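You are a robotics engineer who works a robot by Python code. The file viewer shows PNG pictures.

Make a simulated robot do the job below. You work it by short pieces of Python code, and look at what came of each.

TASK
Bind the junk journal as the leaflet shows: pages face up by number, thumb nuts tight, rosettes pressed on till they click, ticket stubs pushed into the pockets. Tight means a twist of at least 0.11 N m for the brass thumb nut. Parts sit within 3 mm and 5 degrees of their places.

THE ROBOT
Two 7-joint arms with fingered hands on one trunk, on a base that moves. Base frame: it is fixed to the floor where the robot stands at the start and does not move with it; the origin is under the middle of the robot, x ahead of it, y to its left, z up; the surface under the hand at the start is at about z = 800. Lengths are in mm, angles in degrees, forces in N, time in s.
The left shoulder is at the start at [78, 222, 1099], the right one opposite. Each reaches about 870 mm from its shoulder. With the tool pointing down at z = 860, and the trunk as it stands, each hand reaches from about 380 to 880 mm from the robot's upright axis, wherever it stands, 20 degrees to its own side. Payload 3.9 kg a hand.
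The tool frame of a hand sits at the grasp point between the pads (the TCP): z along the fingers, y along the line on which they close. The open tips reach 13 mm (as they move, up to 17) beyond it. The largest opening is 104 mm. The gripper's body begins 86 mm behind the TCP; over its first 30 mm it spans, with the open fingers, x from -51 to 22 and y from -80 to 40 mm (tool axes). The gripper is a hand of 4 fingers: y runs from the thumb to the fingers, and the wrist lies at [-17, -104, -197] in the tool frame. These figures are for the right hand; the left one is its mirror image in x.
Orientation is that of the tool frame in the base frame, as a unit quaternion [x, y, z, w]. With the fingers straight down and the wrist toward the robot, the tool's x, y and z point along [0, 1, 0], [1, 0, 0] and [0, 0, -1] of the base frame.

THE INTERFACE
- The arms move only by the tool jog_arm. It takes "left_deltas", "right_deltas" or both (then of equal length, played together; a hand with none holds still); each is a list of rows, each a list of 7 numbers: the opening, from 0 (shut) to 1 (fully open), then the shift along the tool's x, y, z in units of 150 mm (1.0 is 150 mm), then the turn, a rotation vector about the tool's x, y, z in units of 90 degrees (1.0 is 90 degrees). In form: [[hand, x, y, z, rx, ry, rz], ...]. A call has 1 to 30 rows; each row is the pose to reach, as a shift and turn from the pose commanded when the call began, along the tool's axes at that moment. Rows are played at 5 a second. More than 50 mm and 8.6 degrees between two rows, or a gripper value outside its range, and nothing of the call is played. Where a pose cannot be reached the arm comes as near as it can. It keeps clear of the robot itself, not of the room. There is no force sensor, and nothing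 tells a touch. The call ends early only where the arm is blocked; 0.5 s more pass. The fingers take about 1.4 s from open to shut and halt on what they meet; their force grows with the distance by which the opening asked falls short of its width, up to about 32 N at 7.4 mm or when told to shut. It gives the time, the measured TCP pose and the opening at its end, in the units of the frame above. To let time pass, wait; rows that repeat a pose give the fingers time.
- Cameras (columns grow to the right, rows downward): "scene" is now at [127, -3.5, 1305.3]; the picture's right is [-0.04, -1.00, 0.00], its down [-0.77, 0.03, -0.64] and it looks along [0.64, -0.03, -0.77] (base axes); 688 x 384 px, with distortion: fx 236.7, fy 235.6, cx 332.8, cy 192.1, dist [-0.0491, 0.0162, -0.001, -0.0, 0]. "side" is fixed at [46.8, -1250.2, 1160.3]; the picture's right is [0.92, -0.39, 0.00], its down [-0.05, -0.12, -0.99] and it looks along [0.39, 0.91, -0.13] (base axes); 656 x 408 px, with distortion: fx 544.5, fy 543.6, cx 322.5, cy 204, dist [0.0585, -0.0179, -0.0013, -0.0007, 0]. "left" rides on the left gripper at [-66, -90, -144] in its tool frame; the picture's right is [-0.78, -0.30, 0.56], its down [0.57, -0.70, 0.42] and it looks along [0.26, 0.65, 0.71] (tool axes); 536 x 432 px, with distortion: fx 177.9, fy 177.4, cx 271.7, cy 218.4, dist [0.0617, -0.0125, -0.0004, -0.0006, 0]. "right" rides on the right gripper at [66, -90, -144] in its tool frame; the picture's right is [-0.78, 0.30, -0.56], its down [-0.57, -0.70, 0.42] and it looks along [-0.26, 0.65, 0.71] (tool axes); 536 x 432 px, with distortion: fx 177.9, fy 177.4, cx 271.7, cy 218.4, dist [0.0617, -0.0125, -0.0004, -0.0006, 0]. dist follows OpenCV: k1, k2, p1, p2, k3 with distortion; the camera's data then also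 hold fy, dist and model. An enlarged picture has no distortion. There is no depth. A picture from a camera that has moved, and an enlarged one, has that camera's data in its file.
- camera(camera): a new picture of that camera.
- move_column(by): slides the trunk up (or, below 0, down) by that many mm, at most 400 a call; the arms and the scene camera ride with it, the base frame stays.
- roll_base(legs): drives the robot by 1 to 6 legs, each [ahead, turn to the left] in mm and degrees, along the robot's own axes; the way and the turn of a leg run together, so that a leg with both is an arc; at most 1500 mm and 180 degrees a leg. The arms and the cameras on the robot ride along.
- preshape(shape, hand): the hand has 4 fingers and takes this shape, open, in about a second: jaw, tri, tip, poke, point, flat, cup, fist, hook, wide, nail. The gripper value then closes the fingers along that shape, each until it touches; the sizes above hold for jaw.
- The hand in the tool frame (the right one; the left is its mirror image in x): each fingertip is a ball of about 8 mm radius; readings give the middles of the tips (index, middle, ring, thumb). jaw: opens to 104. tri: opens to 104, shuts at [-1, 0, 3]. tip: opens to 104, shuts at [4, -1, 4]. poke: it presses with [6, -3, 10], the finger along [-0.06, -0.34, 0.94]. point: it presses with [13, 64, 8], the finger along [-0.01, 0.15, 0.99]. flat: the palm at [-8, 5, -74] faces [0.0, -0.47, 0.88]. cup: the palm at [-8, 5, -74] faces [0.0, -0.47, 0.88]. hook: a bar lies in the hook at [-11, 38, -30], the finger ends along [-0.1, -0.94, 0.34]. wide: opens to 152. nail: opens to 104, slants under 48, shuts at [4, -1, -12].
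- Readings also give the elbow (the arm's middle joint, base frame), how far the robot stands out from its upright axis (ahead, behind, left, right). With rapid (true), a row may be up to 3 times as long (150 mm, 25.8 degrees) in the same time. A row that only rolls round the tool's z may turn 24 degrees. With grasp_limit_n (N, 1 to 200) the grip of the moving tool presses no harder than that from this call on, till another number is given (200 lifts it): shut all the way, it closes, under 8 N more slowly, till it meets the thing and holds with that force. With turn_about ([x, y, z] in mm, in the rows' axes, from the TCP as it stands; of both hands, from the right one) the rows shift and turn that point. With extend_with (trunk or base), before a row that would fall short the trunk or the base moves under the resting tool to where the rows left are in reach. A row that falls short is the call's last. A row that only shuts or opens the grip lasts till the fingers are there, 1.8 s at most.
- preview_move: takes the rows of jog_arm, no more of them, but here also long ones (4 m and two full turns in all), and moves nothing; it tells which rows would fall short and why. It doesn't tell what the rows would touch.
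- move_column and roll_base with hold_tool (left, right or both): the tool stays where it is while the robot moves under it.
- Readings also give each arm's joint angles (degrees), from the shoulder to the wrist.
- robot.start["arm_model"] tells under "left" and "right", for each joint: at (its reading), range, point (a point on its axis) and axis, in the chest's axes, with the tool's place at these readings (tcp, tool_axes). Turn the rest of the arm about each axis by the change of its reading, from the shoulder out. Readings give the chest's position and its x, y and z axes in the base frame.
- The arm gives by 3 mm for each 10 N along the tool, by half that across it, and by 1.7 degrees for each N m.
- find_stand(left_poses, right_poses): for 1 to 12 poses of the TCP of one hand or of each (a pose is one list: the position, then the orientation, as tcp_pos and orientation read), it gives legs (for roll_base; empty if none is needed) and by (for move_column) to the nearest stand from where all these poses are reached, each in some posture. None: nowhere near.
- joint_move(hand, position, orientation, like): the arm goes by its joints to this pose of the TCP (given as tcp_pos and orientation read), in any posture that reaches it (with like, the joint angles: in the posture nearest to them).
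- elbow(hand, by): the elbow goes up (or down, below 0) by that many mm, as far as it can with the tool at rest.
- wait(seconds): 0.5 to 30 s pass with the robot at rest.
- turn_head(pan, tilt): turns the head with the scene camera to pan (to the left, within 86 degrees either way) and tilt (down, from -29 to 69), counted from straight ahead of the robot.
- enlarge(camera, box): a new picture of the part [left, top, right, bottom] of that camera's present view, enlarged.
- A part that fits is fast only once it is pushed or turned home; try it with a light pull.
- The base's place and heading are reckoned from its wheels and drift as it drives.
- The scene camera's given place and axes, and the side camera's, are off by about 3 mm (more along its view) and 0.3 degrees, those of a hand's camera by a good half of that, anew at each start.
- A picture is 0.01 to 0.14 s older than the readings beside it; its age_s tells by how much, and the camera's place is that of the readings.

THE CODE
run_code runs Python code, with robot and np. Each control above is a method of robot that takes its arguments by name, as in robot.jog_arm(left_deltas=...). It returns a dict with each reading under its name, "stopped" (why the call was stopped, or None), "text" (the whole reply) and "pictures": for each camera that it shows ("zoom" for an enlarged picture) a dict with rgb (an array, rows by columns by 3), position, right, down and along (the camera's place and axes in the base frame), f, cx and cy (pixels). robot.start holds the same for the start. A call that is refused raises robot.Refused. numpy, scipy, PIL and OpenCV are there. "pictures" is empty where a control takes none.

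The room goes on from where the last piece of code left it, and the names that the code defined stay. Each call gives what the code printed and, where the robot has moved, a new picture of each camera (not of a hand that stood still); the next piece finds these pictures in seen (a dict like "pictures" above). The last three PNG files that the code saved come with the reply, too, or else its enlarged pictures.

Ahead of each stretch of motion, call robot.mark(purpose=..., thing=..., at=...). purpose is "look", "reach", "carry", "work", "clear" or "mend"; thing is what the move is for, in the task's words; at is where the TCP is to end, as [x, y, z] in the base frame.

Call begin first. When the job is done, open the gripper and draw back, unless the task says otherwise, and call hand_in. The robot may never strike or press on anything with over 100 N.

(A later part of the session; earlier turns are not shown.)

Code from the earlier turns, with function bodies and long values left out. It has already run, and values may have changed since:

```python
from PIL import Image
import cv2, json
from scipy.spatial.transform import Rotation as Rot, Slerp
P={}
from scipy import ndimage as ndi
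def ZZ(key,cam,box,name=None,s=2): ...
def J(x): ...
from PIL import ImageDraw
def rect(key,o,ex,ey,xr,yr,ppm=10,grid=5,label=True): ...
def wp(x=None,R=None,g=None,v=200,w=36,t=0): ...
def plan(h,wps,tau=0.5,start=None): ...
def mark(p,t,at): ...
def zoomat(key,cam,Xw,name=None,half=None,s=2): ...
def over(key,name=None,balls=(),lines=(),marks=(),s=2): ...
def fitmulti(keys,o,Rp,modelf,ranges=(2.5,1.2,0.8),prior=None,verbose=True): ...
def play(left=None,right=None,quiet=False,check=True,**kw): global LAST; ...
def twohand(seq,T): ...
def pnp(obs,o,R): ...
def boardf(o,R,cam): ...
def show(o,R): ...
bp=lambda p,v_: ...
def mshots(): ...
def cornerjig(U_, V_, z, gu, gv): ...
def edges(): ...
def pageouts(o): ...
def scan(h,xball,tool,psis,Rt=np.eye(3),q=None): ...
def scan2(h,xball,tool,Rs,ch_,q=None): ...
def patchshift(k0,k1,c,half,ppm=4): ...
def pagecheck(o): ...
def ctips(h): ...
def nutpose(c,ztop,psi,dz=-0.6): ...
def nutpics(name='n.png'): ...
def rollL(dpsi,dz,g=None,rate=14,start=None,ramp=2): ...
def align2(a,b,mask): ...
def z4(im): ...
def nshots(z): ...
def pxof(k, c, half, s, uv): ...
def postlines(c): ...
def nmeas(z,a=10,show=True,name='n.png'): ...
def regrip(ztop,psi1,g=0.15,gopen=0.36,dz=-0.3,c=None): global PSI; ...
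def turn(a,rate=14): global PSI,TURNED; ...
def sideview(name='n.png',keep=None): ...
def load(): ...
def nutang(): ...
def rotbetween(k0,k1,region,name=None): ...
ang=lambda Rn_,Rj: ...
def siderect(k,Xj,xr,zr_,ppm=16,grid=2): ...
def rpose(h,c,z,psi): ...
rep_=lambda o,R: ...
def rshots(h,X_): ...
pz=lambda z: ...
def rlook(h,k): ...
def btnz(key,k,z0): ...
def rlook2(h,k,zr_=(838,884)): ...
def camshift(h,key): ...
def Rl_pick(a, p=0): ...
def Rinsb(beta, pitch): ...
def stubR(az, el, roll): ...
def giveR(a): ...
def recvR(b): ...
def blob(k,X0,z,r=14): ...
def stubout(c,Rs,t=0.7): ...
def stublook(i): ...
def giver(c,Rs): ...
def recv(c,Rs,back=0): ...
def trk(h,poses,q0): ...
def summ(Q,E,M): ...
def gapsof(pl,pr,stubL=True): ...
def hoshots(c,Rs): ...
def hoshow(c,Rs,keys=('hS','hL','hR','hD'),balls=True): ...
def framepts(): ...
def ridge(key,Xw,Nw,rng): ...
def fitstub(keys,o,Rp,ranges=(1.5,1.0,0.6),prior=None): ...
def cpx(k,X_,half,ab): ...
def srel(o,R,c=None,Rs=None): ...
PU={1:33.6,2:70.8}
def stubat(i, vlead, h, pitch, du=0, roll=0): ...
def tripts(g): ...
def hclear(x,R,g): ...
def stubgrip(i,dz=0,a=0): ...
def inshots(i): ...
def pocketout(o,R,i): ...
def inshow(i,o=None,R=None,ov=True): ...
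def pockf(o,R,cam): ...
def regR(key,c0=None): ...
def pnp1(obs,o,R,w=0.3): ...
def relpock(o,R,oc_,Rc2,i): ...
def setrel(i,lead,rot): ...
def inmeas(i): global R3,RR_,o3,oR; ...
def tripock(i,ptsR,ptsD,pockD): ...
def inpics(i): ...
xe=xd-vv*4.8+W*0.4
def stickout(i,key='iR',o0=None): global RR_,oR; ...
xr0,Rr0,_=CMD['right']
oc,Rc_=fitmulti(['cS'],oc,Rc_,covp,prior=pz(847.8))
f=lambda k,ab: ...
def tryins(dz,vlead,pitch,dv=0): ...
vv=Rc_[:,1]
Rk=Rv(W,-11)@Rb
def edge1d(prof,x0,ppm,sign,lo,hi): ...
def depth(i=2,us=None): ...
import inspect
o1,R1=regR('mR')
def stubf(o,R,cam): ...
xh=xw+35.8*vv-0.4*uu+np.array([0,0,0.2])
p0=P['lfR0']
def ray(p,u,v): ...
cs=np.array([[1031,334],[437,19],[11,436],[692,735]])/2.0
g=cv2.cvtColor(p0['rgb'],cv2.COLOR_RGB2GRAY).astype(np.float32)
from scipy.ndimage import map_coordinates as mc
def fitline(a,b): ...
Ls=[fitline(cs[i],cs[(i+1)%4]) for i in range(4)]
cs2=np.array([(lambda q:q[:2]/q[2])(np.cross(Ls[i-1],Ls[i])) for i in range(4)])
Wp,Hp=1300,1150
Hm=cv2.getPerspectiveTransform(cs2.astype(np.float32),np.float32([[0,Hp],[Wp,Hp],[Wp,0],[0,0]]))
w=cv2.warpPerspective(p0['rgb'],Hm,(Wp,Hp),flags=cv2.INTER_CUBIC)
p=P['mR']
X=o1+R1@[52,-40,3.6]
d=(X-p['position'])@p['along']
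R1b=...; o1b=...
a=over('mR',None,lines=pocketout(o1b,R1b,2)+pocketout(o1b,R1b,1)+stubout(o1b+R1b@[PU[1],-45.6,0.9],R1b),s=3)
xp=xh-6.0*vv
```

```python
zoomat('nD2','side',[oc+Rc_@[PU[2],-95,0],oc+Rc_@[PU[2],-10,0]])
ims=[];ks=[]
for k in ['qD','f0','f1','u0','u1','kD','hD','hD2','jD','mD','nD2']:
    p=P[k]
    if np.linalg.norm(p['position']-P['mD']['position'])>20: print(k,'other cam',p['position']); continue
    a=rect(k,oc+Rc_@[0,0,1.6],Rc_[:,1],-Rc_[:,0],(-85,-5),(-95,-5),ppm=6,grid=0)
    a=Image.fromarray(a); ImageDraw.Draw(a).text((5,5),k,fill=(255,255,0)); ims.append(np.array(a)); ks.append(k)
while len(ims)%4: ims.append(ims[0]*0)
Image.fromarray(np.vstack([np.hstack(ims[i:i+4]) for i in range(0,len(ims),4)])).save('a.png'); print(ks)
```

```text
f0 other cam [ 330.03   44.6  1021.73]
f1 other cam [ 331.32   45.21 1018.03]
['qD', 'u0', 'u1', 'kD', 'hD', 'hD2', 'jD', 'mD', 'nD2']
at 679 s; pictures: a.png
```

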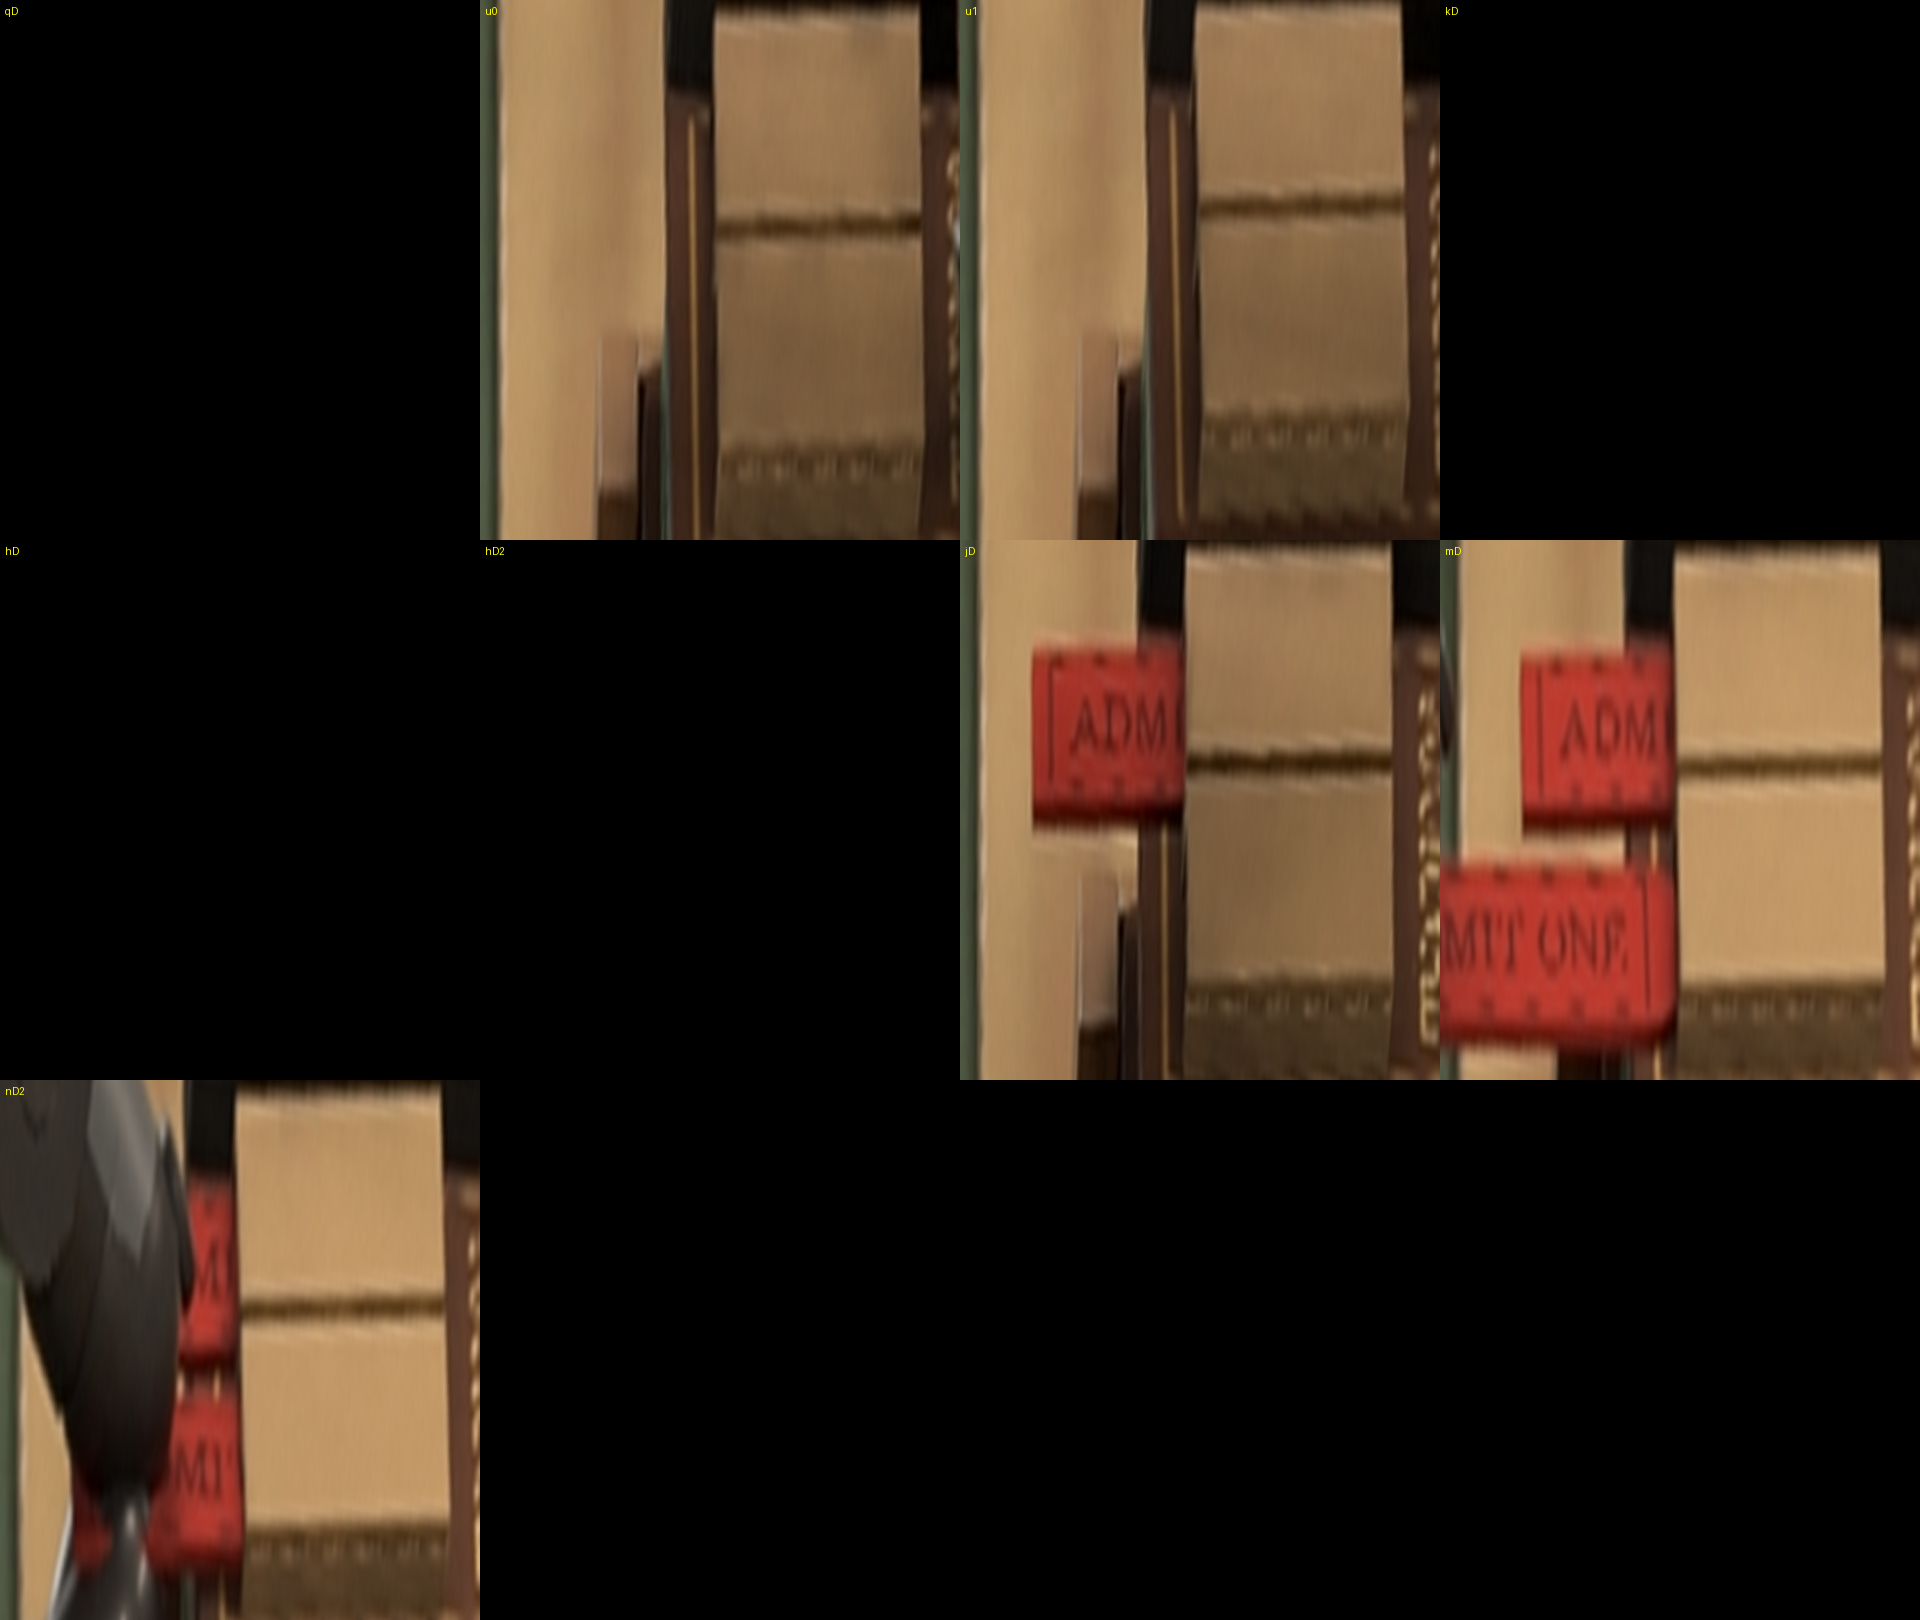

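```python
ZZ('lfA','right',[95,275,195,355],None,2); ZZ('lfB','right',[0,300,110,388],None,2); ZZ('lfC','right',[60,330,180,426],None,2)
for k,n in (('lfA','a'),('lfB','b'),('lfC','c')):
    Image.fromarray(P[k]['rgb']).resize((1340,1085),Image.LANCZOS).rotate(205,Image.BICUBIC,expand=True).save(n+'.png')
```

```text
at 679 s; pictures: a.png, b.png, c.png
```

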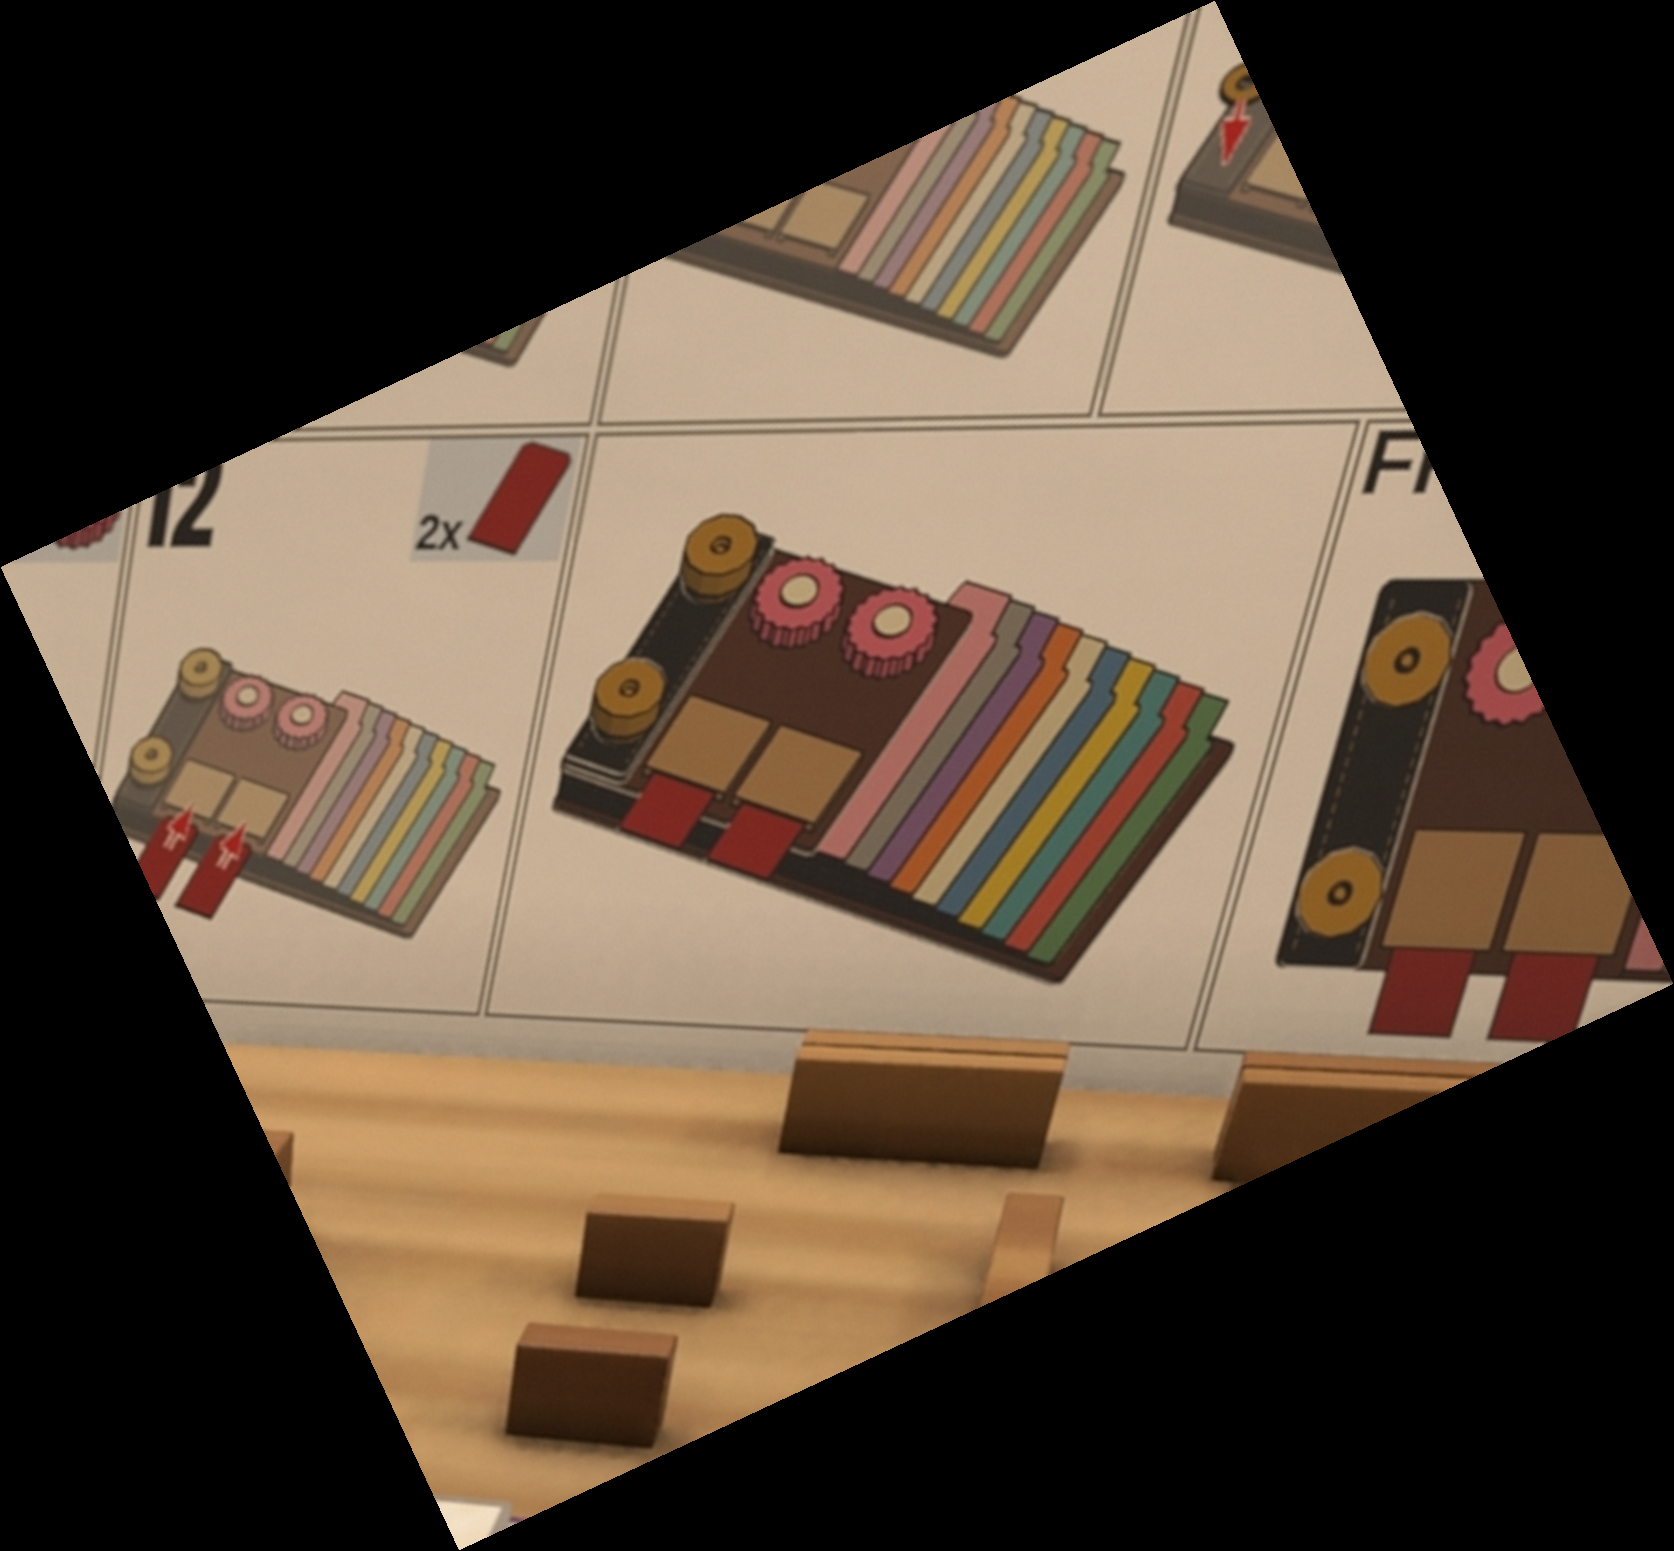

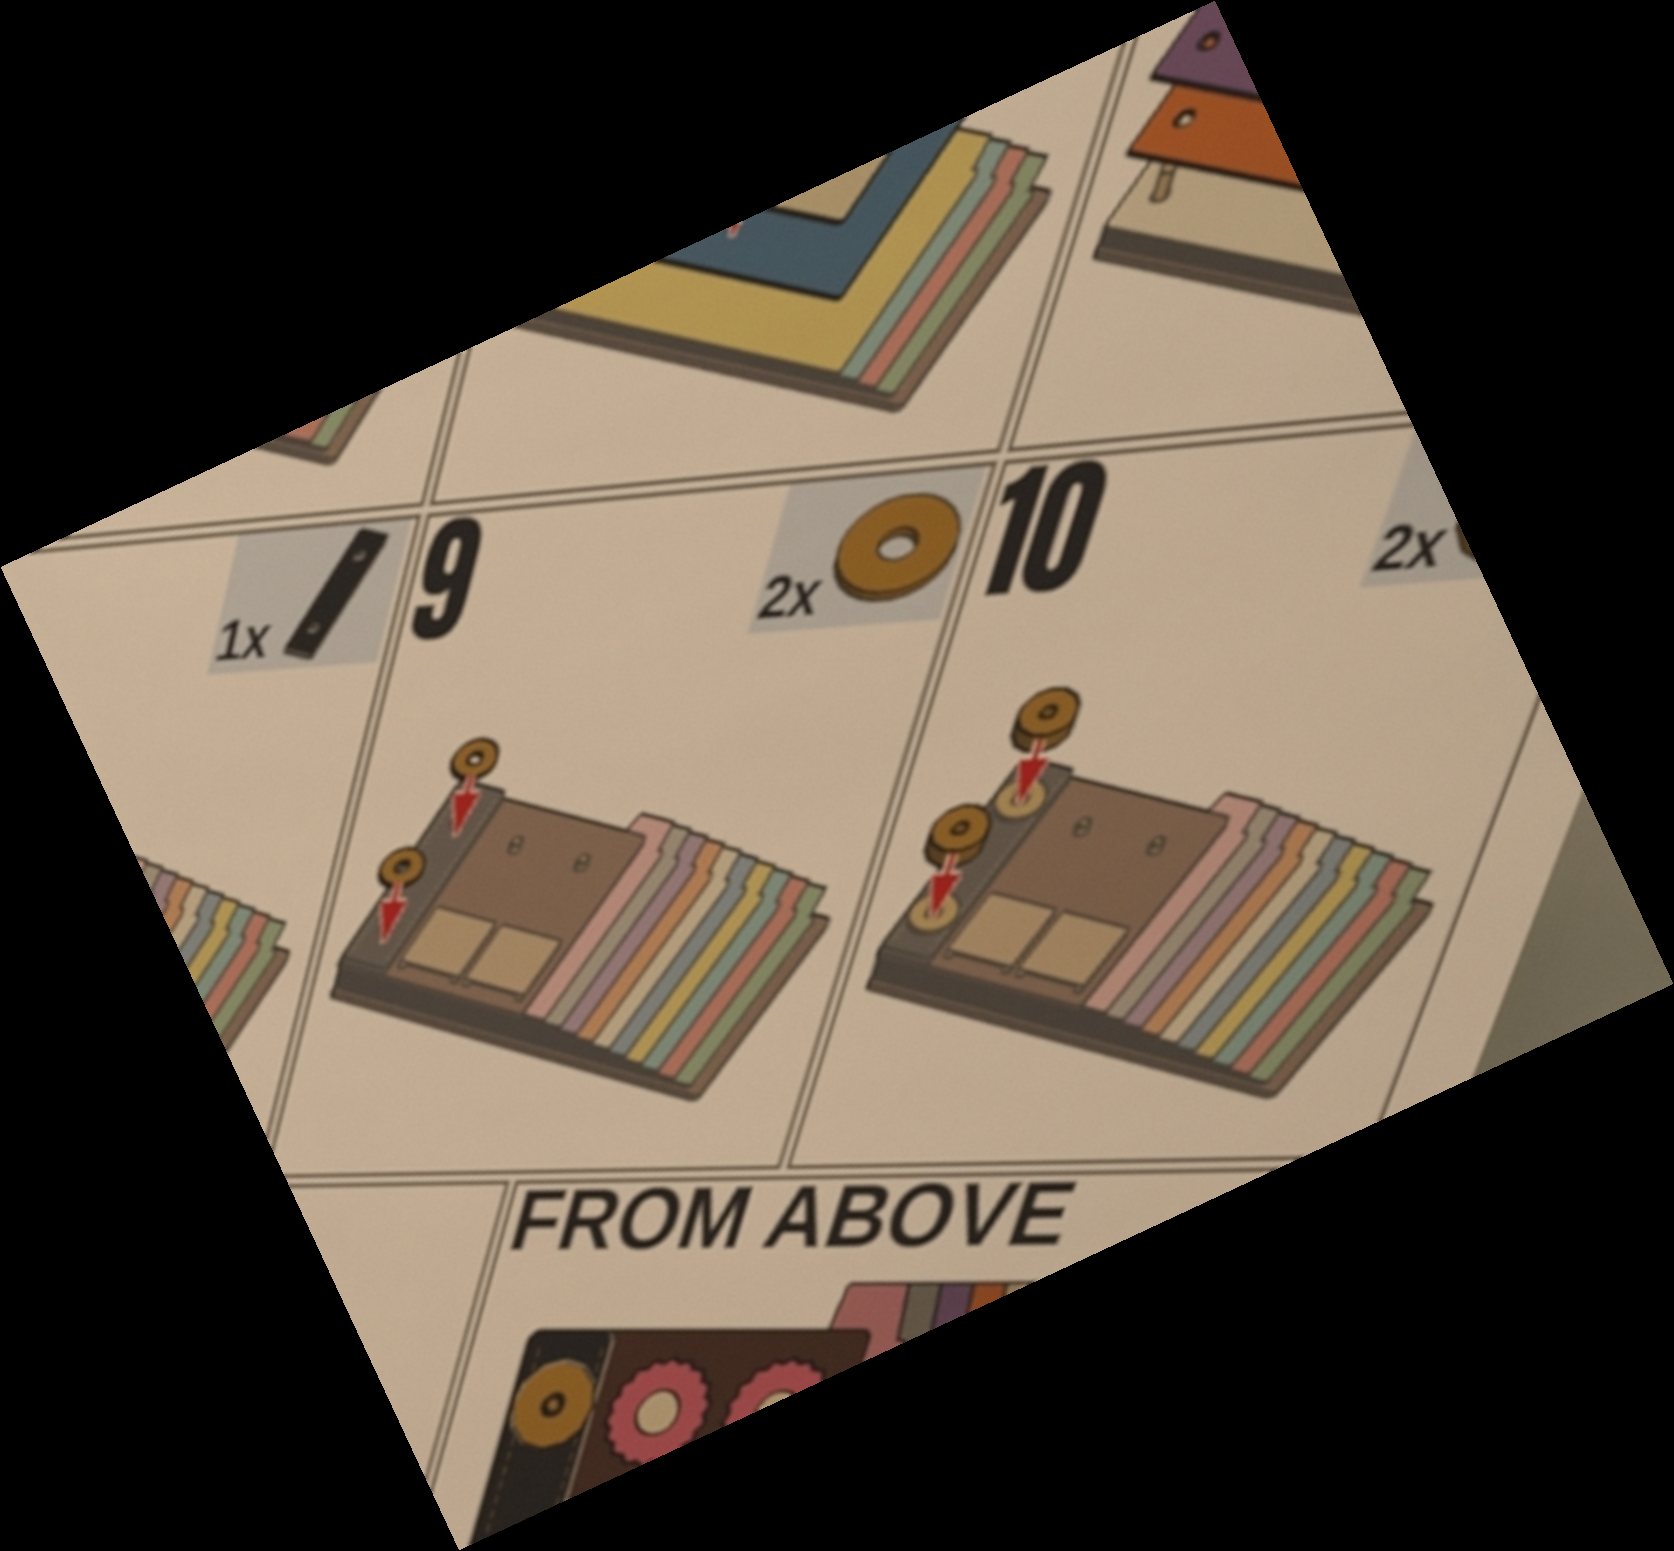

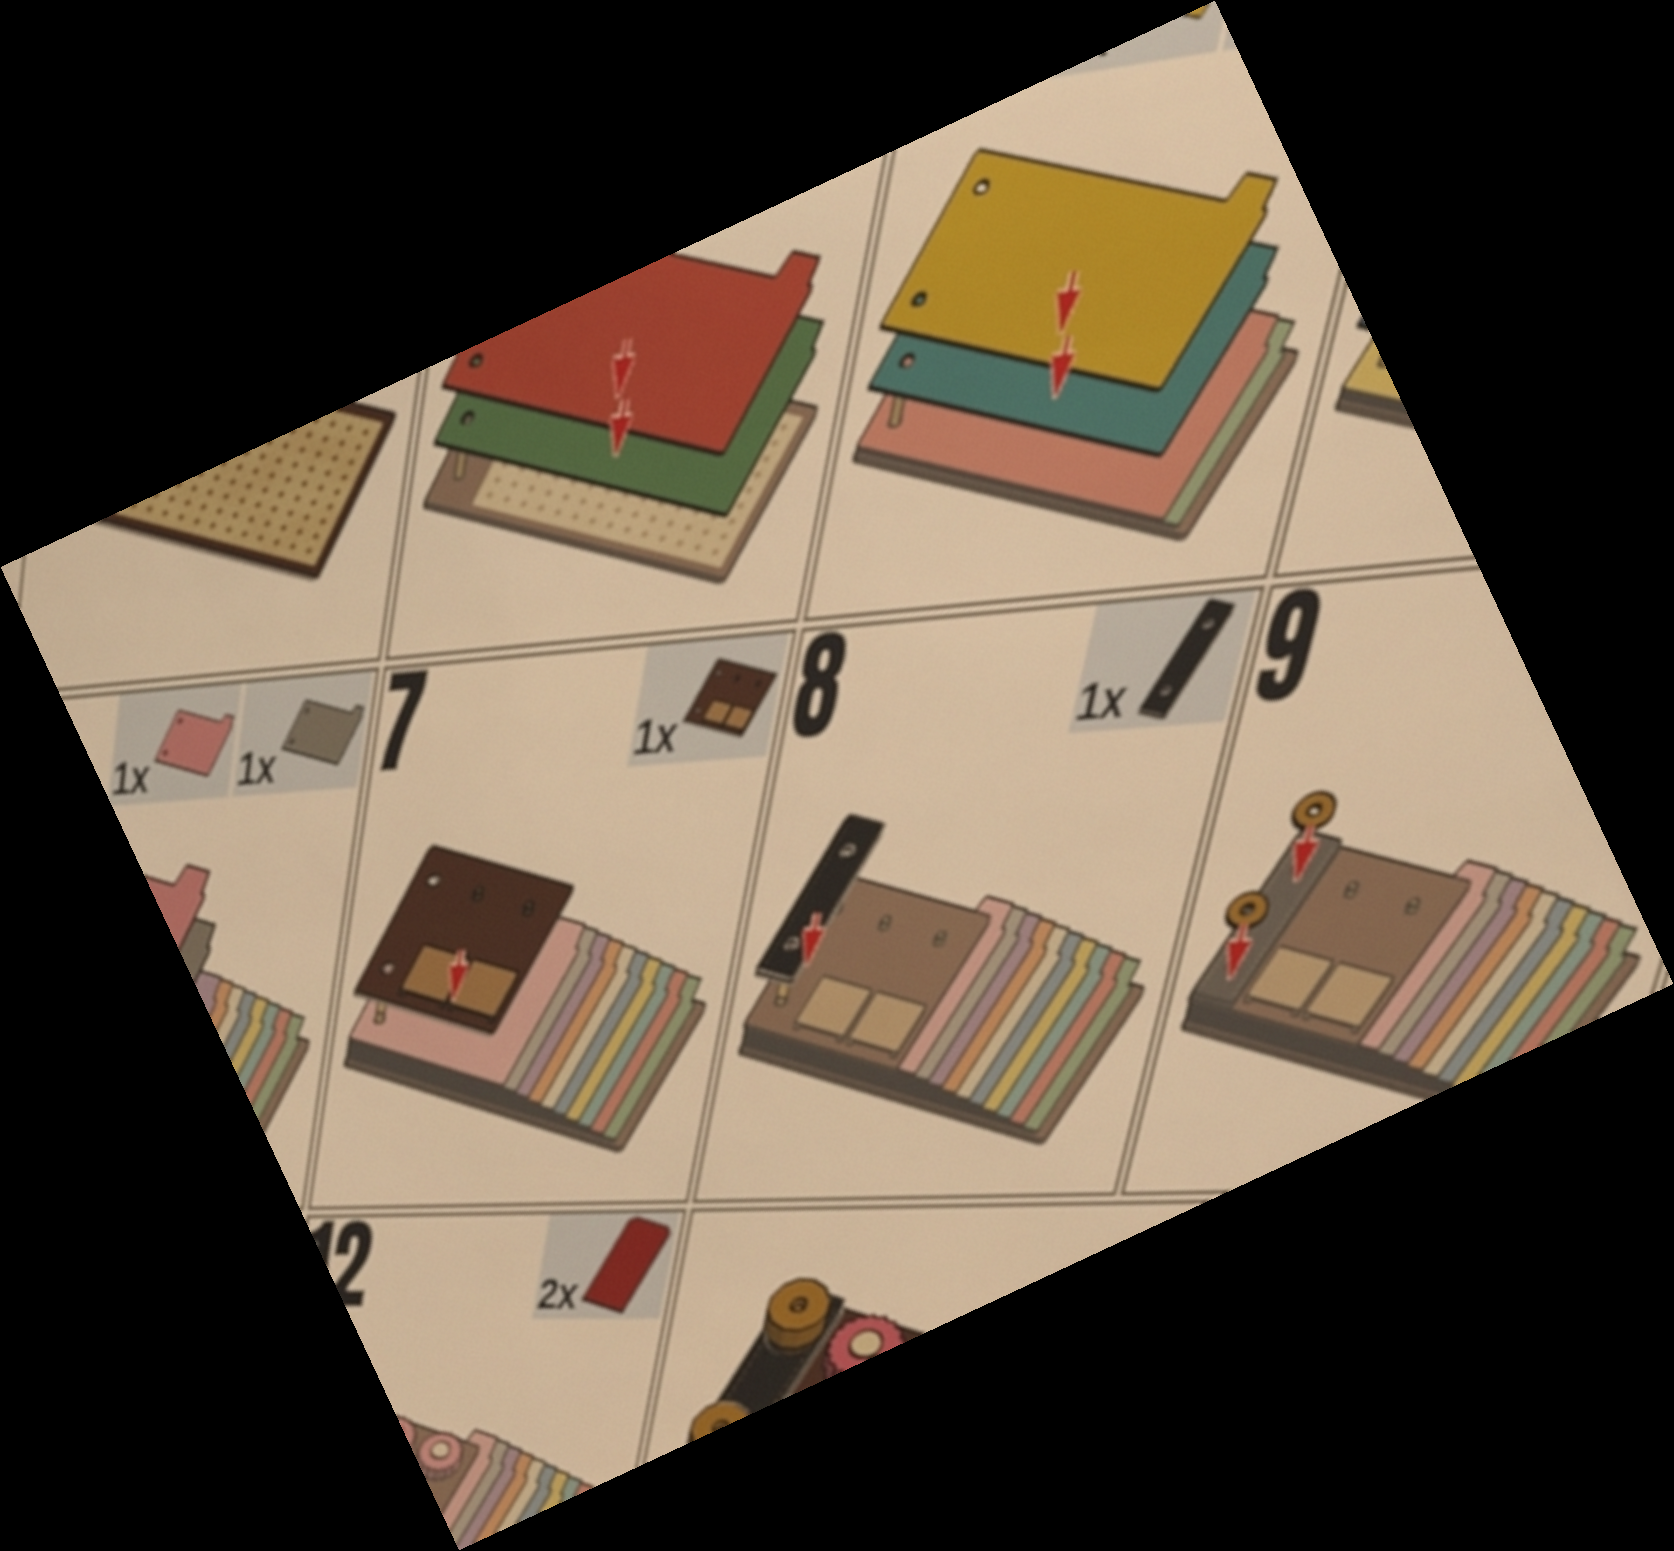

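```python
import linecache
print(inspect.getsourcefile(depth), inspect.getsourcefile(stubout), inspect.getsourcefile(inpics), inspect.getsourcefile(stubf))
fn=inspect.getsourcefile(depth)
import re
n_d=int(re.findall(r'\d+',fn)[-1]); n_s=int(re.findall(r'\d+',inspect.getsourcefile(inshots))[-1])
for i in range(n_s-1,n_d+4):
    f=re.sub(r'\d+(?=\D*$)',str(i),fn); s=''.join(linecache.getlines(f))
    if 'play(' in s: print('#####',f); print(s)
```

```text
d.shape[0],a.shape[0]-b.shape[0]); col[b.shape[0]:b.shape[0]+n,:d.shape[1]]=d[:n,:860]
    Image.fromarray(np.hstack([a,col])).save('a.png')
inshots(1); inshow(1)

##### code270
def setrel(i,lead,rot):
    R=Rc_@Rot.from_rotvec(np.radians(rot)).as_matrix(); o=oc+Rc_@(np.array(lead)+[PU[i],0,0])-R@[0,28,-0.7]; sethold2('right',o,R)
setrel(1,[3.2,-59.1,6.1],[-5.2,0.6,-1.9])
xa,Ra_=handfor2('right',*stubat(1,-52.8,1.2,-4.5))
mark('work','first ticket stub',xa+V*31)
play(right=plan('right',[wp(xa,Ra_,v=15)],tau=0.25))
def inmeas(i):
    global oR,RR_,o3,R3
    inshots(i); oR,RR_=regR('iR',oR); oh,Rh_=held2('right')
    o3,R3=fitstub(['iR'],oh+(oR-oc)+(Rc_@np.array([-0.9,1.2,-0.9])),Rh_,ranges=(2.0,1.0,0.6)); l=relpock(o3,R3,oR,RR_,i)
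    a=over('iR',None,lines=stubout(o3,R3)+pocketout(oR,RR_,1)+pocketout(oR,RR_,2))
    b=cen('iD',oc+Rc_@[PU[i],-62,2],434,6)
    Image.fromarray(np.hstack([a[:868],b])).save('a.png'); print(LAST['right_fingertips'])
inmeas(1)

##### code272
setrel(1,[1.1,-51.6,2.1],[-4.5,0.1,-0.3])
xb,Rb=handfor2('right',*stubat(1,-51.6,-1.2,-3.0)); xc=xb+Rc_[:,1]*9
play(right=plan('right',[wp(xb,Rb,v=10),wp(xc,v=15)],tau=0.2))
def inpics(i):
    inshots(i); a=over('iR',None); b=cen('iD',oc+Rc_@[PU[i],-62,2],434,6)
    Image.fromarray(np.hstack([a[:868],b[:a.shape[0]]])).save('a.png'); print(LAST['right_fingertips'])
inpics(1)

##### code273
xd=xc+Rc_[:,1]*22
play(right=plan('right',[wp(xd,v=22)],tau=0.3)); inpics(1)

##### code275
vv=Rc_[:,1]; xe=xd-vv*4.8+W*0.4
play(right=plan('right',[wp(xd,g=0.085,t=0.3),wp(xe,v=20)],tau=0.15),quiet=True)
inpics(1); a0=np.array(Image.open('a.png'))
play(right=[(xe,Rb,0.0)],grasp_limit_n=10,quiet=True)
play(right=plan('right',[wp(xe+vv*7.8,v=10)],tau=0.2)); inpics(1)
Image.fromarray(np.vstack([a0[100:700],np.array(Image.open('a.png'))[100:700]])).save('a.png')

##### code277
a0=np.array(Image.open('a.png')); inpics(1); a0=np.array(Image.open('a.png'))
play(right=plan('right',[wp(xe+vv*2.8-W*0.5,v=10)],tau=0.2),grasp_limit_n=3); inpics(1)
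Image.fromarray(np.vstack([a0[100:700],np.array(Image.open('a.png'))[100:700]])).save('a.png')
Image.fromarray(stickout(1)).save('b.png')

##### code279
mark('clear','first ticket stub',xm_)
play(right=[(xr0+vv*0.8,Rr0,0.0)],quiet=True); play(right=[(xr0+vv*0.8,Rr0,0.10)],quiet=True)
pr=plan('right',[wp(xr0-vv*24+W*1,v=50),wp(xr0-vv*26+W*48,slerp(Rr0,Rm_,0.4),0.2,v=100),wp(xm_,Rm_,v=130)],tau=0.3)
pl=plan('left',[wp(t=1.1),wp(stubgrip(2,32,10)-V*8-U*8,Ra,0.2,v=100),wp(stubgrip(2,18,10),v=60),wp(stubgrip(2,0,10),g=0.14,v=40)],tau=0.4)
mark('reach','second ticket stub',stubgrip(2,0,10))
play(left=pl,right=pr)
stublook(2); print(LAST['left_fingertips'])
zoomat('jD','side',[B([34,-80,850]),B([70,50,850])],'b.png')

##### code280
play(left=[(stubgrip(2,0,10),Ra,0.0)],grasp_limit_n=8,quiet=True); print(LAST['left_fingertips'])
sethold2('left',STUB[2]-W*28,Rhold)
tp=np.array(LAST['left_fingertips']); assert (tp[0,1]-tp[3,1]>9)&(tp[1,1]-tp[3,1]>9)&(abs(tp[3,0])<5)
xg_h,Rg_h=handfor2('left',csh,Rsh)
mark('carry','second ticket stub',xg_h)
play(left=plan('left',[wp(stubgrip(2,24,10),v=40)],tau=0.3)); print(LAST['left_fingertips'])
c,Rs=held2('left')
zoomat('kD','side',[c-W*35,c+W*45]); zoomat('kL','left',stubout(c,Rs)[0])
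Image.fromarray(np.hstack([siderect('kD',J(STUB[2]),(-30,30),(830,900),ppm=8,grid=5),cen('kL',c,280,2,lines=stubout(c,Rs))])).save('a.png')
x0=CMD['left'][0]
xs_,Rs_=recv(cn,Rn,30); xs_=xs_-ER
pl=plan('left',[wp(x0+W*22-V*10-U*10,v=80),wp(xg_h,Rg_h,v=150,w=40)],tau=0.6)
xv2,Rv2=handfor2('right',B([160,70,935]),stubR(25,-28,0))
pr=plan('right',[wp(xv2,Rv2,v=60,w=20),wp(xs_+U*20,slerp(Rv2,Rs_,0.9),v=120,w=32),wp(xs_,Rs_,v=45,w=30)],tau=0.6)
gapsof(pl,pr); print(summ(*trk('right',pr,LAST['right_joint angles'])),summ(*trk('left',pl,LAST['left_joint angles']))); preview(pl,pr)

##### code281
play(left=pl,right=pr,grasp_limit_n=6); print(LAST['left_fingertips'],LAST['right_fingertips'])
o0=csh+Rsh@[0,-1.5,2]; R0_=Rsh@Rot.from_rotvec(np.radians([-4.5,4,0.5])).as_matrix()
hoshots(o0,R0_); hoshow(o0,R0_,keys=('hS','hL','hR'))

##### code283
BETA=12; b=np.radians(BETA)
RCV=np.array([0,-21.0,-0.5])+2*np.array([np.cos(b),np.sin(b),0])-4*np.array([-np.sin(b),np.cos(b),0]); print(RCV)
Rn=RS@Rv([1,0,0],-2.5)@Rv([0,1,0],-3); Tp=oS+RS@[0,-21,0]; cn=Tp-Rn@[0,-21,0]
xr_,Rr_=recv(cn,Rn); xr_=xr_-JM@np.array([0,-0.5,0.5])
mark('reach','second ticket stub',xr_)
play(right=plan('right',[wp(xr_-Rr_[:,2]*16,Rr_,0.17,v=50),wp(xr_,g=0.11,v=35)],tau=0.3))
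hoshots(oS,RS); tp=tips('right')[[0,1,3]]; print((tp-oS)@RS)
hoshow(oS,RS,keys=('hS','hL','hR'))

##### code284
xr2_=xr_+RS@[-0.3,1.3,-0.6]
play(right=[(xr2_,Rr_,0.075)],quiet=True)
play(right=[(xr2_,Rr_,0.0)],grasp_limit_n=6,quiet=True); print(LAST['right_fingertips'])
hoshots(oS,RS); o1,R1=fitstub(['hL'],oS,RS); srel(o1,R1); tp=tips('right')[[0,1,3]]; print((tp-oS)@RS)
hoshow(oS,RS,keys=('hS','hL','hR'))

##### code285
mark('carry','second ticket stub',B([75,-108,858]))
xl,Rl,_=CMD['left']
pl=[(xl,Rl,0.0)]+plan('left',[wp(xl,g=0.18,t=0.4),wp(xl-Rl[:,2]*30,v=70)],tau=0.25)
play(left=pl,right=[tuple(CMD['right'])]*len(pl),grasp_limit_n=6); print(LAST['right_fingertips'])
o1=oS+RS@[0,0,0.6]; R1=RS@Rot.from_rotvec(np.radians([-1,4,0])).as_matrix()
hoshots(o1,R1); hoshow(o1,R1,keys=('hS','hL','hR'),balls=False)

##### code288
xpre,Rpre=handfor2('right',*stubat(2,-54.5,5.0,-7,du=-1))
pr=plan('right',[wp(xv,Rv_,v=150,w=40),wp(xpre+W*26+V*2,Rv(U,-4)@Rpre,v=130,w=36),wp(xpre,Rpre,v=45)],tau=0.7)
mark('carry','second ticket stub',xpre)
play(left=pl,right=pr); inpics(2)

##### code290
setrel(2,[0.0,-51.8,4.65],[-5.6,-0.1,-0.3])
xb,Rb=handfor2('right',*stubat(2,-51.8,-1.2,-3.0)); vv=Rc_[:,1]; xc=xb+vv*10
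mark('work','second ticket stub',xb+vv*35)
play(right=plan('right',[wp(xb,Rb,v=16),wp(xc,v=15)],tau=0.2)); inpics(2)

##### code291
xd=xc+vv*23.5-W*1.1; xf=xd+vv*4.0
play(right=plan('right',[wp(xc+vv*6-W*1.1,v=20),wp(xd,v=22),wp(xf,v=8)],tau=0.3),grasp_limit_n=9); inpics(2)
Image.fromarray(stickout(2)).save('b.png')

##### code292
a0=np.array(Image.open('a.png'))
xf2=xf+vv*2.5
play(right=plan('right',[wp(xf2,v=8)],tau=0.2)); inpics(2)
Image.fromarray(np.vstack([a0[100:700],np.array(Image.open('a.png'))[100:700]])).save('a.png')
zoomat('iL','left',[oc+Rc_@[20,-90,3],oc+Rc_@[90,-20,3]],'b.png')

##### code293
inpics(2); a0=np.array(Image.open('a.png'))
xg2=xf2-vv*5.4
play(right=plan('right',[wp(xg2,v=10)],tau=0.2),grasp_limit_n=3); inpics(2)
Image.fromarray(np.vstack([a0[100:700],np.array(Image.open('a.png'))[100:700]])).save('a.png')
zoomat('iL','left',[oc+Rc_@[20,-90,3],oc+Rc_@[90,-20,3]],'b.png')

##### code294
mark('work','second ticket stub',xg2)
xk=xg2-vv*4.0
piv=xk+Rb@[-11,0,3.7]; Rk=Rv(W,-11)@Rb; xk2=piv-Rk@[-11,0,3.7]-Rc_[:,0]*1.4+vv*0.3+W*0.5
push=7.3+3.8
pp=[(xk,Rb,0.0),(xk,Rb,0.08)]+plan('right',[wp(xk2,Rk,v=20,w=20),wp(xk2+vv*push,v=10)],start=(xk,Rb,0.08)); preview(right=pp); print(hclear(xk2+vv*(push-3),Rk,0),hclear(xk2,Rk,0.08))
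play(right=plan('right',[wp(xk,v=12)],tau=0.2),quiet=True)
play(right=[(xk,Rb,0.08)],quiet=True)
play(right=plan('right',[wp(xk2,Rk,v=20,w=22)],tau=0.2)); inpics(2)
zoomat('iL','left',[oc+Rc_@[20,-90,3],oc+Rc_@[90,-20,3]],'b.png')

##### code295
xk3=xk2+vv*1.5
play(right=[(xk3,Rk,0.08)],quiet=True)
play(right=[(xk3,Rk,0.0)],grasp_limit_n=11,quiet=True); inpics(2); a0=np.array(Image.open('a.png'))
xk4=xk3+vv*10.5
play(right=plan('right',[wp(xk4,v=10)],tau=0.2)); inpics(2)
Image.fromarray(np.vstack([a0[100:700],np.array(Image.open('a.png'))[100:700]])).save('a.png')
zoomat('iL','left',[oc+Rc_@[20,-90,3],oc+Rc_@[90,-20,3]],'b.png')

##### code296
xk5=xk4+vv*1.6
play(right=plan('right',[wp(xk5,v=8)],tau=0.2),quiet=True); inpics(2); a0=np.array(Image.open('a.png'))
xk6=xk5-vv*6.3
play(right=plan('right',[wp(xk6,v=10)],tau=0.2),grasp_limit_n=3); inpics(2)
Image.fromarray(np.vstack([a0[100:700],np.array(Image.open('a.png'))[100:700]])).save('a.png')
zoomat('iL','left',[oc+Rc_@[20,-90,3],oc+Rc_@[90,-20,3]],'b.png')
at 679 s; pictures: none, as the robot has not moved
```

```python
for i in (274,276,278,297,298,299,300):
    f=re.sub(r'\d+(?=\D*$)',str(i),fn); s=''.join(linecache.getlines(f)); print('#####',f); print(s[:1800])
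print(J(xe+vv*7.8),J(xe+vv*2.8),J(xr0))
```

```text
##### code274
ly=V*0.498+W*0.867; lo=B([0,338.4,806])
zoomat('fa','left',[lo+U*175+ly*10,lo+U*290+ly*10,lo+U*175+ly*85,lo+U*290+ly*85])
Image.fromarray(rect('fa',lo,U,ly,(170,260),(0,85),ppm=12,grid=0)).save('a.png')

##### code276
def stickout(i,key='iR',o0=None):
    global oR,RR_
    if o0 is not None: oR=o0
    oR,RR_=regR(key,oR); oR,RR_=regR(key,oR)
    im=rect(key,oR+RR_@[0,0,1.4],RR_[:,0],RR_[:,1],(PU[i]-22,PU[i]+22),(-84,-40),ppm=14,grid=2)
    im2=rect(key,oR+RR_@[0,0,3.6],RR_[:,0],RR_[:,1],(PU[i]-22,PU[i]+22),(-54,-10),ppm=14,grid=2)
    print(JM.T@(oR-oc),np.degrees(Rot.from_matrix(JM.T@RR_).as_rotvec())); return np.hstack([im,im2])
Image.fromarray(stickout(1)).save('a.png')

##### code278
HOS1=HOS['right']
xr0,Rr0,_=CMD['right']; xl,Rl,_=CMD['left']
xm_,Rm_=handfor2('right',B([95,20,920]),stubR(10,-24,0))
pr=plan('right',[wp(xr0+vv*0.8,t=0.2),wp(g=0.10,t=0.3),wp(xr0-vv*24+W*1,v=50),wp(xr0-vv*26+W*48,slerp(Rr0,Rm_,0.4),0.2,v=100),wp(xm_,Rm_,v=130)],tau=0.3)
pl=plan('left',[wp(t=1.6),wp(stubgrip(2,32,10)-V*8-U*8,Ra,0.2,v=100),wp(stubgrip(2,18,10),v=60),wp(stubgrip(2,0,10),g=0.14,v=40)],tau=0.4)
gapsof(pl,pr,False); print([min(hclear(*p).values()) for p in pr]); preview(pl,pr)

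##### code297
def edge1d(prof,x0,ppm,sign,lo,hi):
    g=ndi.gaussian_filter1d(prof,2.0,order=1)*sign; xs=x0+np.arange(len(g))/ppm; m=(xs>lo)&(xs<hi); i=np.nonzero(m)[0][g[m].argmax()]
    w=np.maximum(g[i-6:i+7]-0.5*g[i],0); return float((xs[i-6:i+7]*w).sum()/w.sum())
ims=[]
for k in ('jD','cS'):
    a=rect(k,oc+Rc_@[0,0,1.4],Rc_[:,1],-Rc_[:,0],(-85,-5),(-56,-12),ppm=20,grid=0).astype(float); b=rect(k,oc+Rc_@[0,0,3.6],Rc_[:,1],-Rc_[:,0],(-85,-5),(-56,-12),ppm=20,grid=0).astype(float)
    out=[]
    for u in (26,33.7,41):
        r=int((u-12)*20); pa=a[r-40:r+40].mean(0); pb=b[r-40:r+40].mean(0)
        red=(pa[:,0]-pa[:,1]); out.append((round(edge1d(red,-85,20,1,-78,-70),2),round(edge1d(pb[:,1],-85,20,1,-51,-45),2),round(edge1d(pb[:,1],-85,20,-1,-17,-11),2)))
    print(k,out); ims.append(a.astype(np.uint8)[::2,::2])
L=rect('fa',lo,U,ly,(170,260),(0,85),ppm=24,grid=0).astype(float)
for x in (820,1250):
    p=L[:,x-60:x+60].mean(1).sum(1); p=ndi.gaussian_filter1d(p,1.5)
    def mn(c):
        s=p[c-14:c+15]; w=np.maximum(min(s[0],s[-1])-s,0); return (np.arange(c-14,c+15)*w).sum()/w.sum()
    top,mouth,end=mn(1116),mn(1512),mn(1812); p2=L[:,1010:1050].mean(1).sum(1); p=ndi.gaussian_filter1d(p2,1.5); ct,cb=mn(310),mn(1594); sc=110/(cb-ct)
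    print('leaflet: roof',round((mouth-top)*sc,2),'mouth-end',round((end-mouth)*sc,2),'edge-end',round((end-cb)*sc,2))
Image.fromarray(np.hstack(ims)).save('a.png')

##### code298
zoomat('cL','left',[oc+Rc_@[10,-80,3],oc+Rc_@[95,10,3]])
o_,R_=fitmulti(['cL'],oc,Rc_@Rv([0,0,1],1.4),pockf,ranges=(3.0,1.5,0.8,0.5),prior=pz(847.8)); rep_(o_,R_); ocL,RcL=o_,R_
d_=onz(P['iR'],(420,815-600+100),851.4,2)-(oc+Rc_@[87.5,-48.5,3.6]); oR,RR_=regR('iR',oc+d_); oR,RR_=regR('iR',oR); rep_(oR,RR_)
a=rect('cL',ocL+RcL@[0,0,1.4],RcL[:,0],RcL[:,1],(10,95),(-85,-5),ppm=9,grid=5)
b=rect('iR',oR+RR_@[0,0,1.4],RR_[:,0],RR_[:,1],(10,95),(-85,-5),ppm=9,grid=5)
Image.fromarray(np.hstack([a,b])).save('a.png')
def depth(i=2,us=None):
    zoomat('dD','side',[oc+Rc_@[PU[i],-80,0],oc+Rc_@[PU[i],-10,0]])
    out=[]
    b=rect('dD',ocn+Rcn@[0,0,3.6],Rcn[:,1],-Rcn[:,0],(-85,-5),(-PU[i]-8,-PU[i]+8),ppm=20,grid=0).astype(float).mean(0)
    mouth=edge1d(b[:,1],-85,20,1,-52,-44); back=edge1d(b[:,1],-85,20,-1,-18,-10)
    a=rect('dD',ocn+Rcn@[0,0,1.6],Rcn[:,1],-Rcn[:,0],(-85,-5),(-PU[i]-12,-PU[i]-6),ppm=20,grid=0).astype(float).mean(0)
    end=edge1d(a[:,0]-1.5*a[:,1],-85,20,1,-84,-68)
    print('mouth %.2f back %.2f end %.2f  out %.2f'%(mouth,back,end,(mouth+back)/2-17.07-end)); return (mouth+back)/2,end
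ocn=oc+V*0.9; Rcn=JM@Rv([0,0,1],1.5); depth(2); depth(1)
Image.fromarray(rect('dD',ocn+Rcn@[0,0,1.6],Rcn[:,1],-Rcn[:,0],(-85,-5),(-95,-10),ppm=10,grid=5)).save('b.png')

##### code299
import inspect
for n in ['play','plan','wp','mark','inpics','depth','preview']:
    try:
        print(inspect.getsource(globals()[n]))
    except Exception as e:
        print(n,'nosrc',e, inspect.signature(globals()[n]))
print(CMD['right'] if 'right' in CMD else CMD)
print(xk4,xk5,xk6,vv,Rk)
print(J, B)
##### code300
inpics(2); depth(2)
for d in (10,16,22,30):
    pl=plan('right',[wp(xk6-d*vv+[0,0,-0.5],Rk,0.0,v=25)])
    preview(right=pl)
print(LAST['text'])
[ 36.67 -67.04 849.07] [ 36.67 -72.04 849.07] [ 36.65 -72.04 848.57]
at 679 s; pictures: none, as the robot has not moved
```

```python
def prof_edge(key,o,R,z,u0,v0,axis,sign,chan,half=2.0,w=1.0):
    # edge across u (axis 0) or v (axis 1), in the plane z of the cover frame
    if axis==0: a=rect(key,o+R@[0,0,z],R[:,0],R[:,1],(u0-half-1,u0+half+1),(v0-w,v0+w),ppm=20,grid=0).astype(float).mean(0); c=u0
    else: a=rect(key,o+R@[0,0,z],R[:,1],-R[:,0],(v0-half-1,v0+half+1),(-u0-w,-u0+w),ppm=20,grid=0).astype(float).mean(0); c=v0
    if sign==0:
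        p=ndi.gaussian_filter1d(a[:,0],1.0); xs=c-half-1+np.arange(len(p))/20; m=np.abs(xs-c)<half; i=np.nonzero(m)[0][p[m].argmin()]
        s=p[i-12:i+13]; ww=np.maximum(min(s[0],s[-1])-s,0)**2; return float((xs[i-12:i+13]*ww).sum()/ww.sum())
    return edge1d(chan(a),c-half-1,20,sign,c-half,c+half)
regs={'mR':(o1b,R1b)}
oS_,RS_=fitmulti(['cS'],oc,Rc_,pockf,ranges=(1.5,0.8,0.5),prior=pz(847.8)); regs['cS']=(oS_,RS_); rep_(oS_,RS_)
ims=[]
for k,(o,R) in regs.items():
    print(k,'camera in cover frame',(P[k]['position']-o)@R)
    ims.append(rect(k,o+R@[0,0,1.4],R[:,0],R[:,1],(12,56),(-80,-40),ppm=20,grid=0))
Image.fromarray(np.hstack(ims)).save('a.png')
o,R=regs['mR']
for nm,u0 in (('left line',33.7-10.6),('right line',33.7+10.6)):
    vs=np.arange(-68,-50,2.0); us=[prof_edge('mR',o,R,1.4,u0,v,0,0,None,half=1.2) for v in vs]; print(nm,np.round(us,2),'yaw',np.degrees(np.polyfit(vs,us,1)[0]).round(2))
o,R=regs['cS']
for nm,u0,sg in (('left edge',33.7-12.65,1),('right edge',33.7+12.65,-1)):
    vs=np.arange(-71,-50,2.0); us=[prof_edge('cS',o,R,1.4,u0,v,0,sg,lambda a:a[:,0]-a[:,1]) for v in vs]; print(nm,np.round(us,2),'yaw',np.degrees(np.polyfit(vs,us,1)[0]).round(2))
```

```text
fit [('cS', 59, 0.09)]
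[  0.6   -0.56 847.8 ] [-0.  -0.   0.3]
mR camera in cover frame [ 141.44 -225.8   108.26]
cS camera in cover frame [ 181.77 -325.32  464.15]
left line [23.35 23.34 23.34 23.33 23.34 23.33 23.32 23.31 23.3 ] yaw -0.18
right line [44.25 44.25 44.25 44.24 44.23 44.23 44.22 44.23 44.21] yaw -0.13
left edge [20.57 20.59 20.7  20.58 20.56 20.66 20.74 20.65 20.66 20.69 20.62] yaw 0.22
right edge [46.26 46.34 46.3  46.43 46.38 46.34 46.26 46.22 46.27 46.15 46.19] yaw -0.45
at 679 s; pictures: a.png
```

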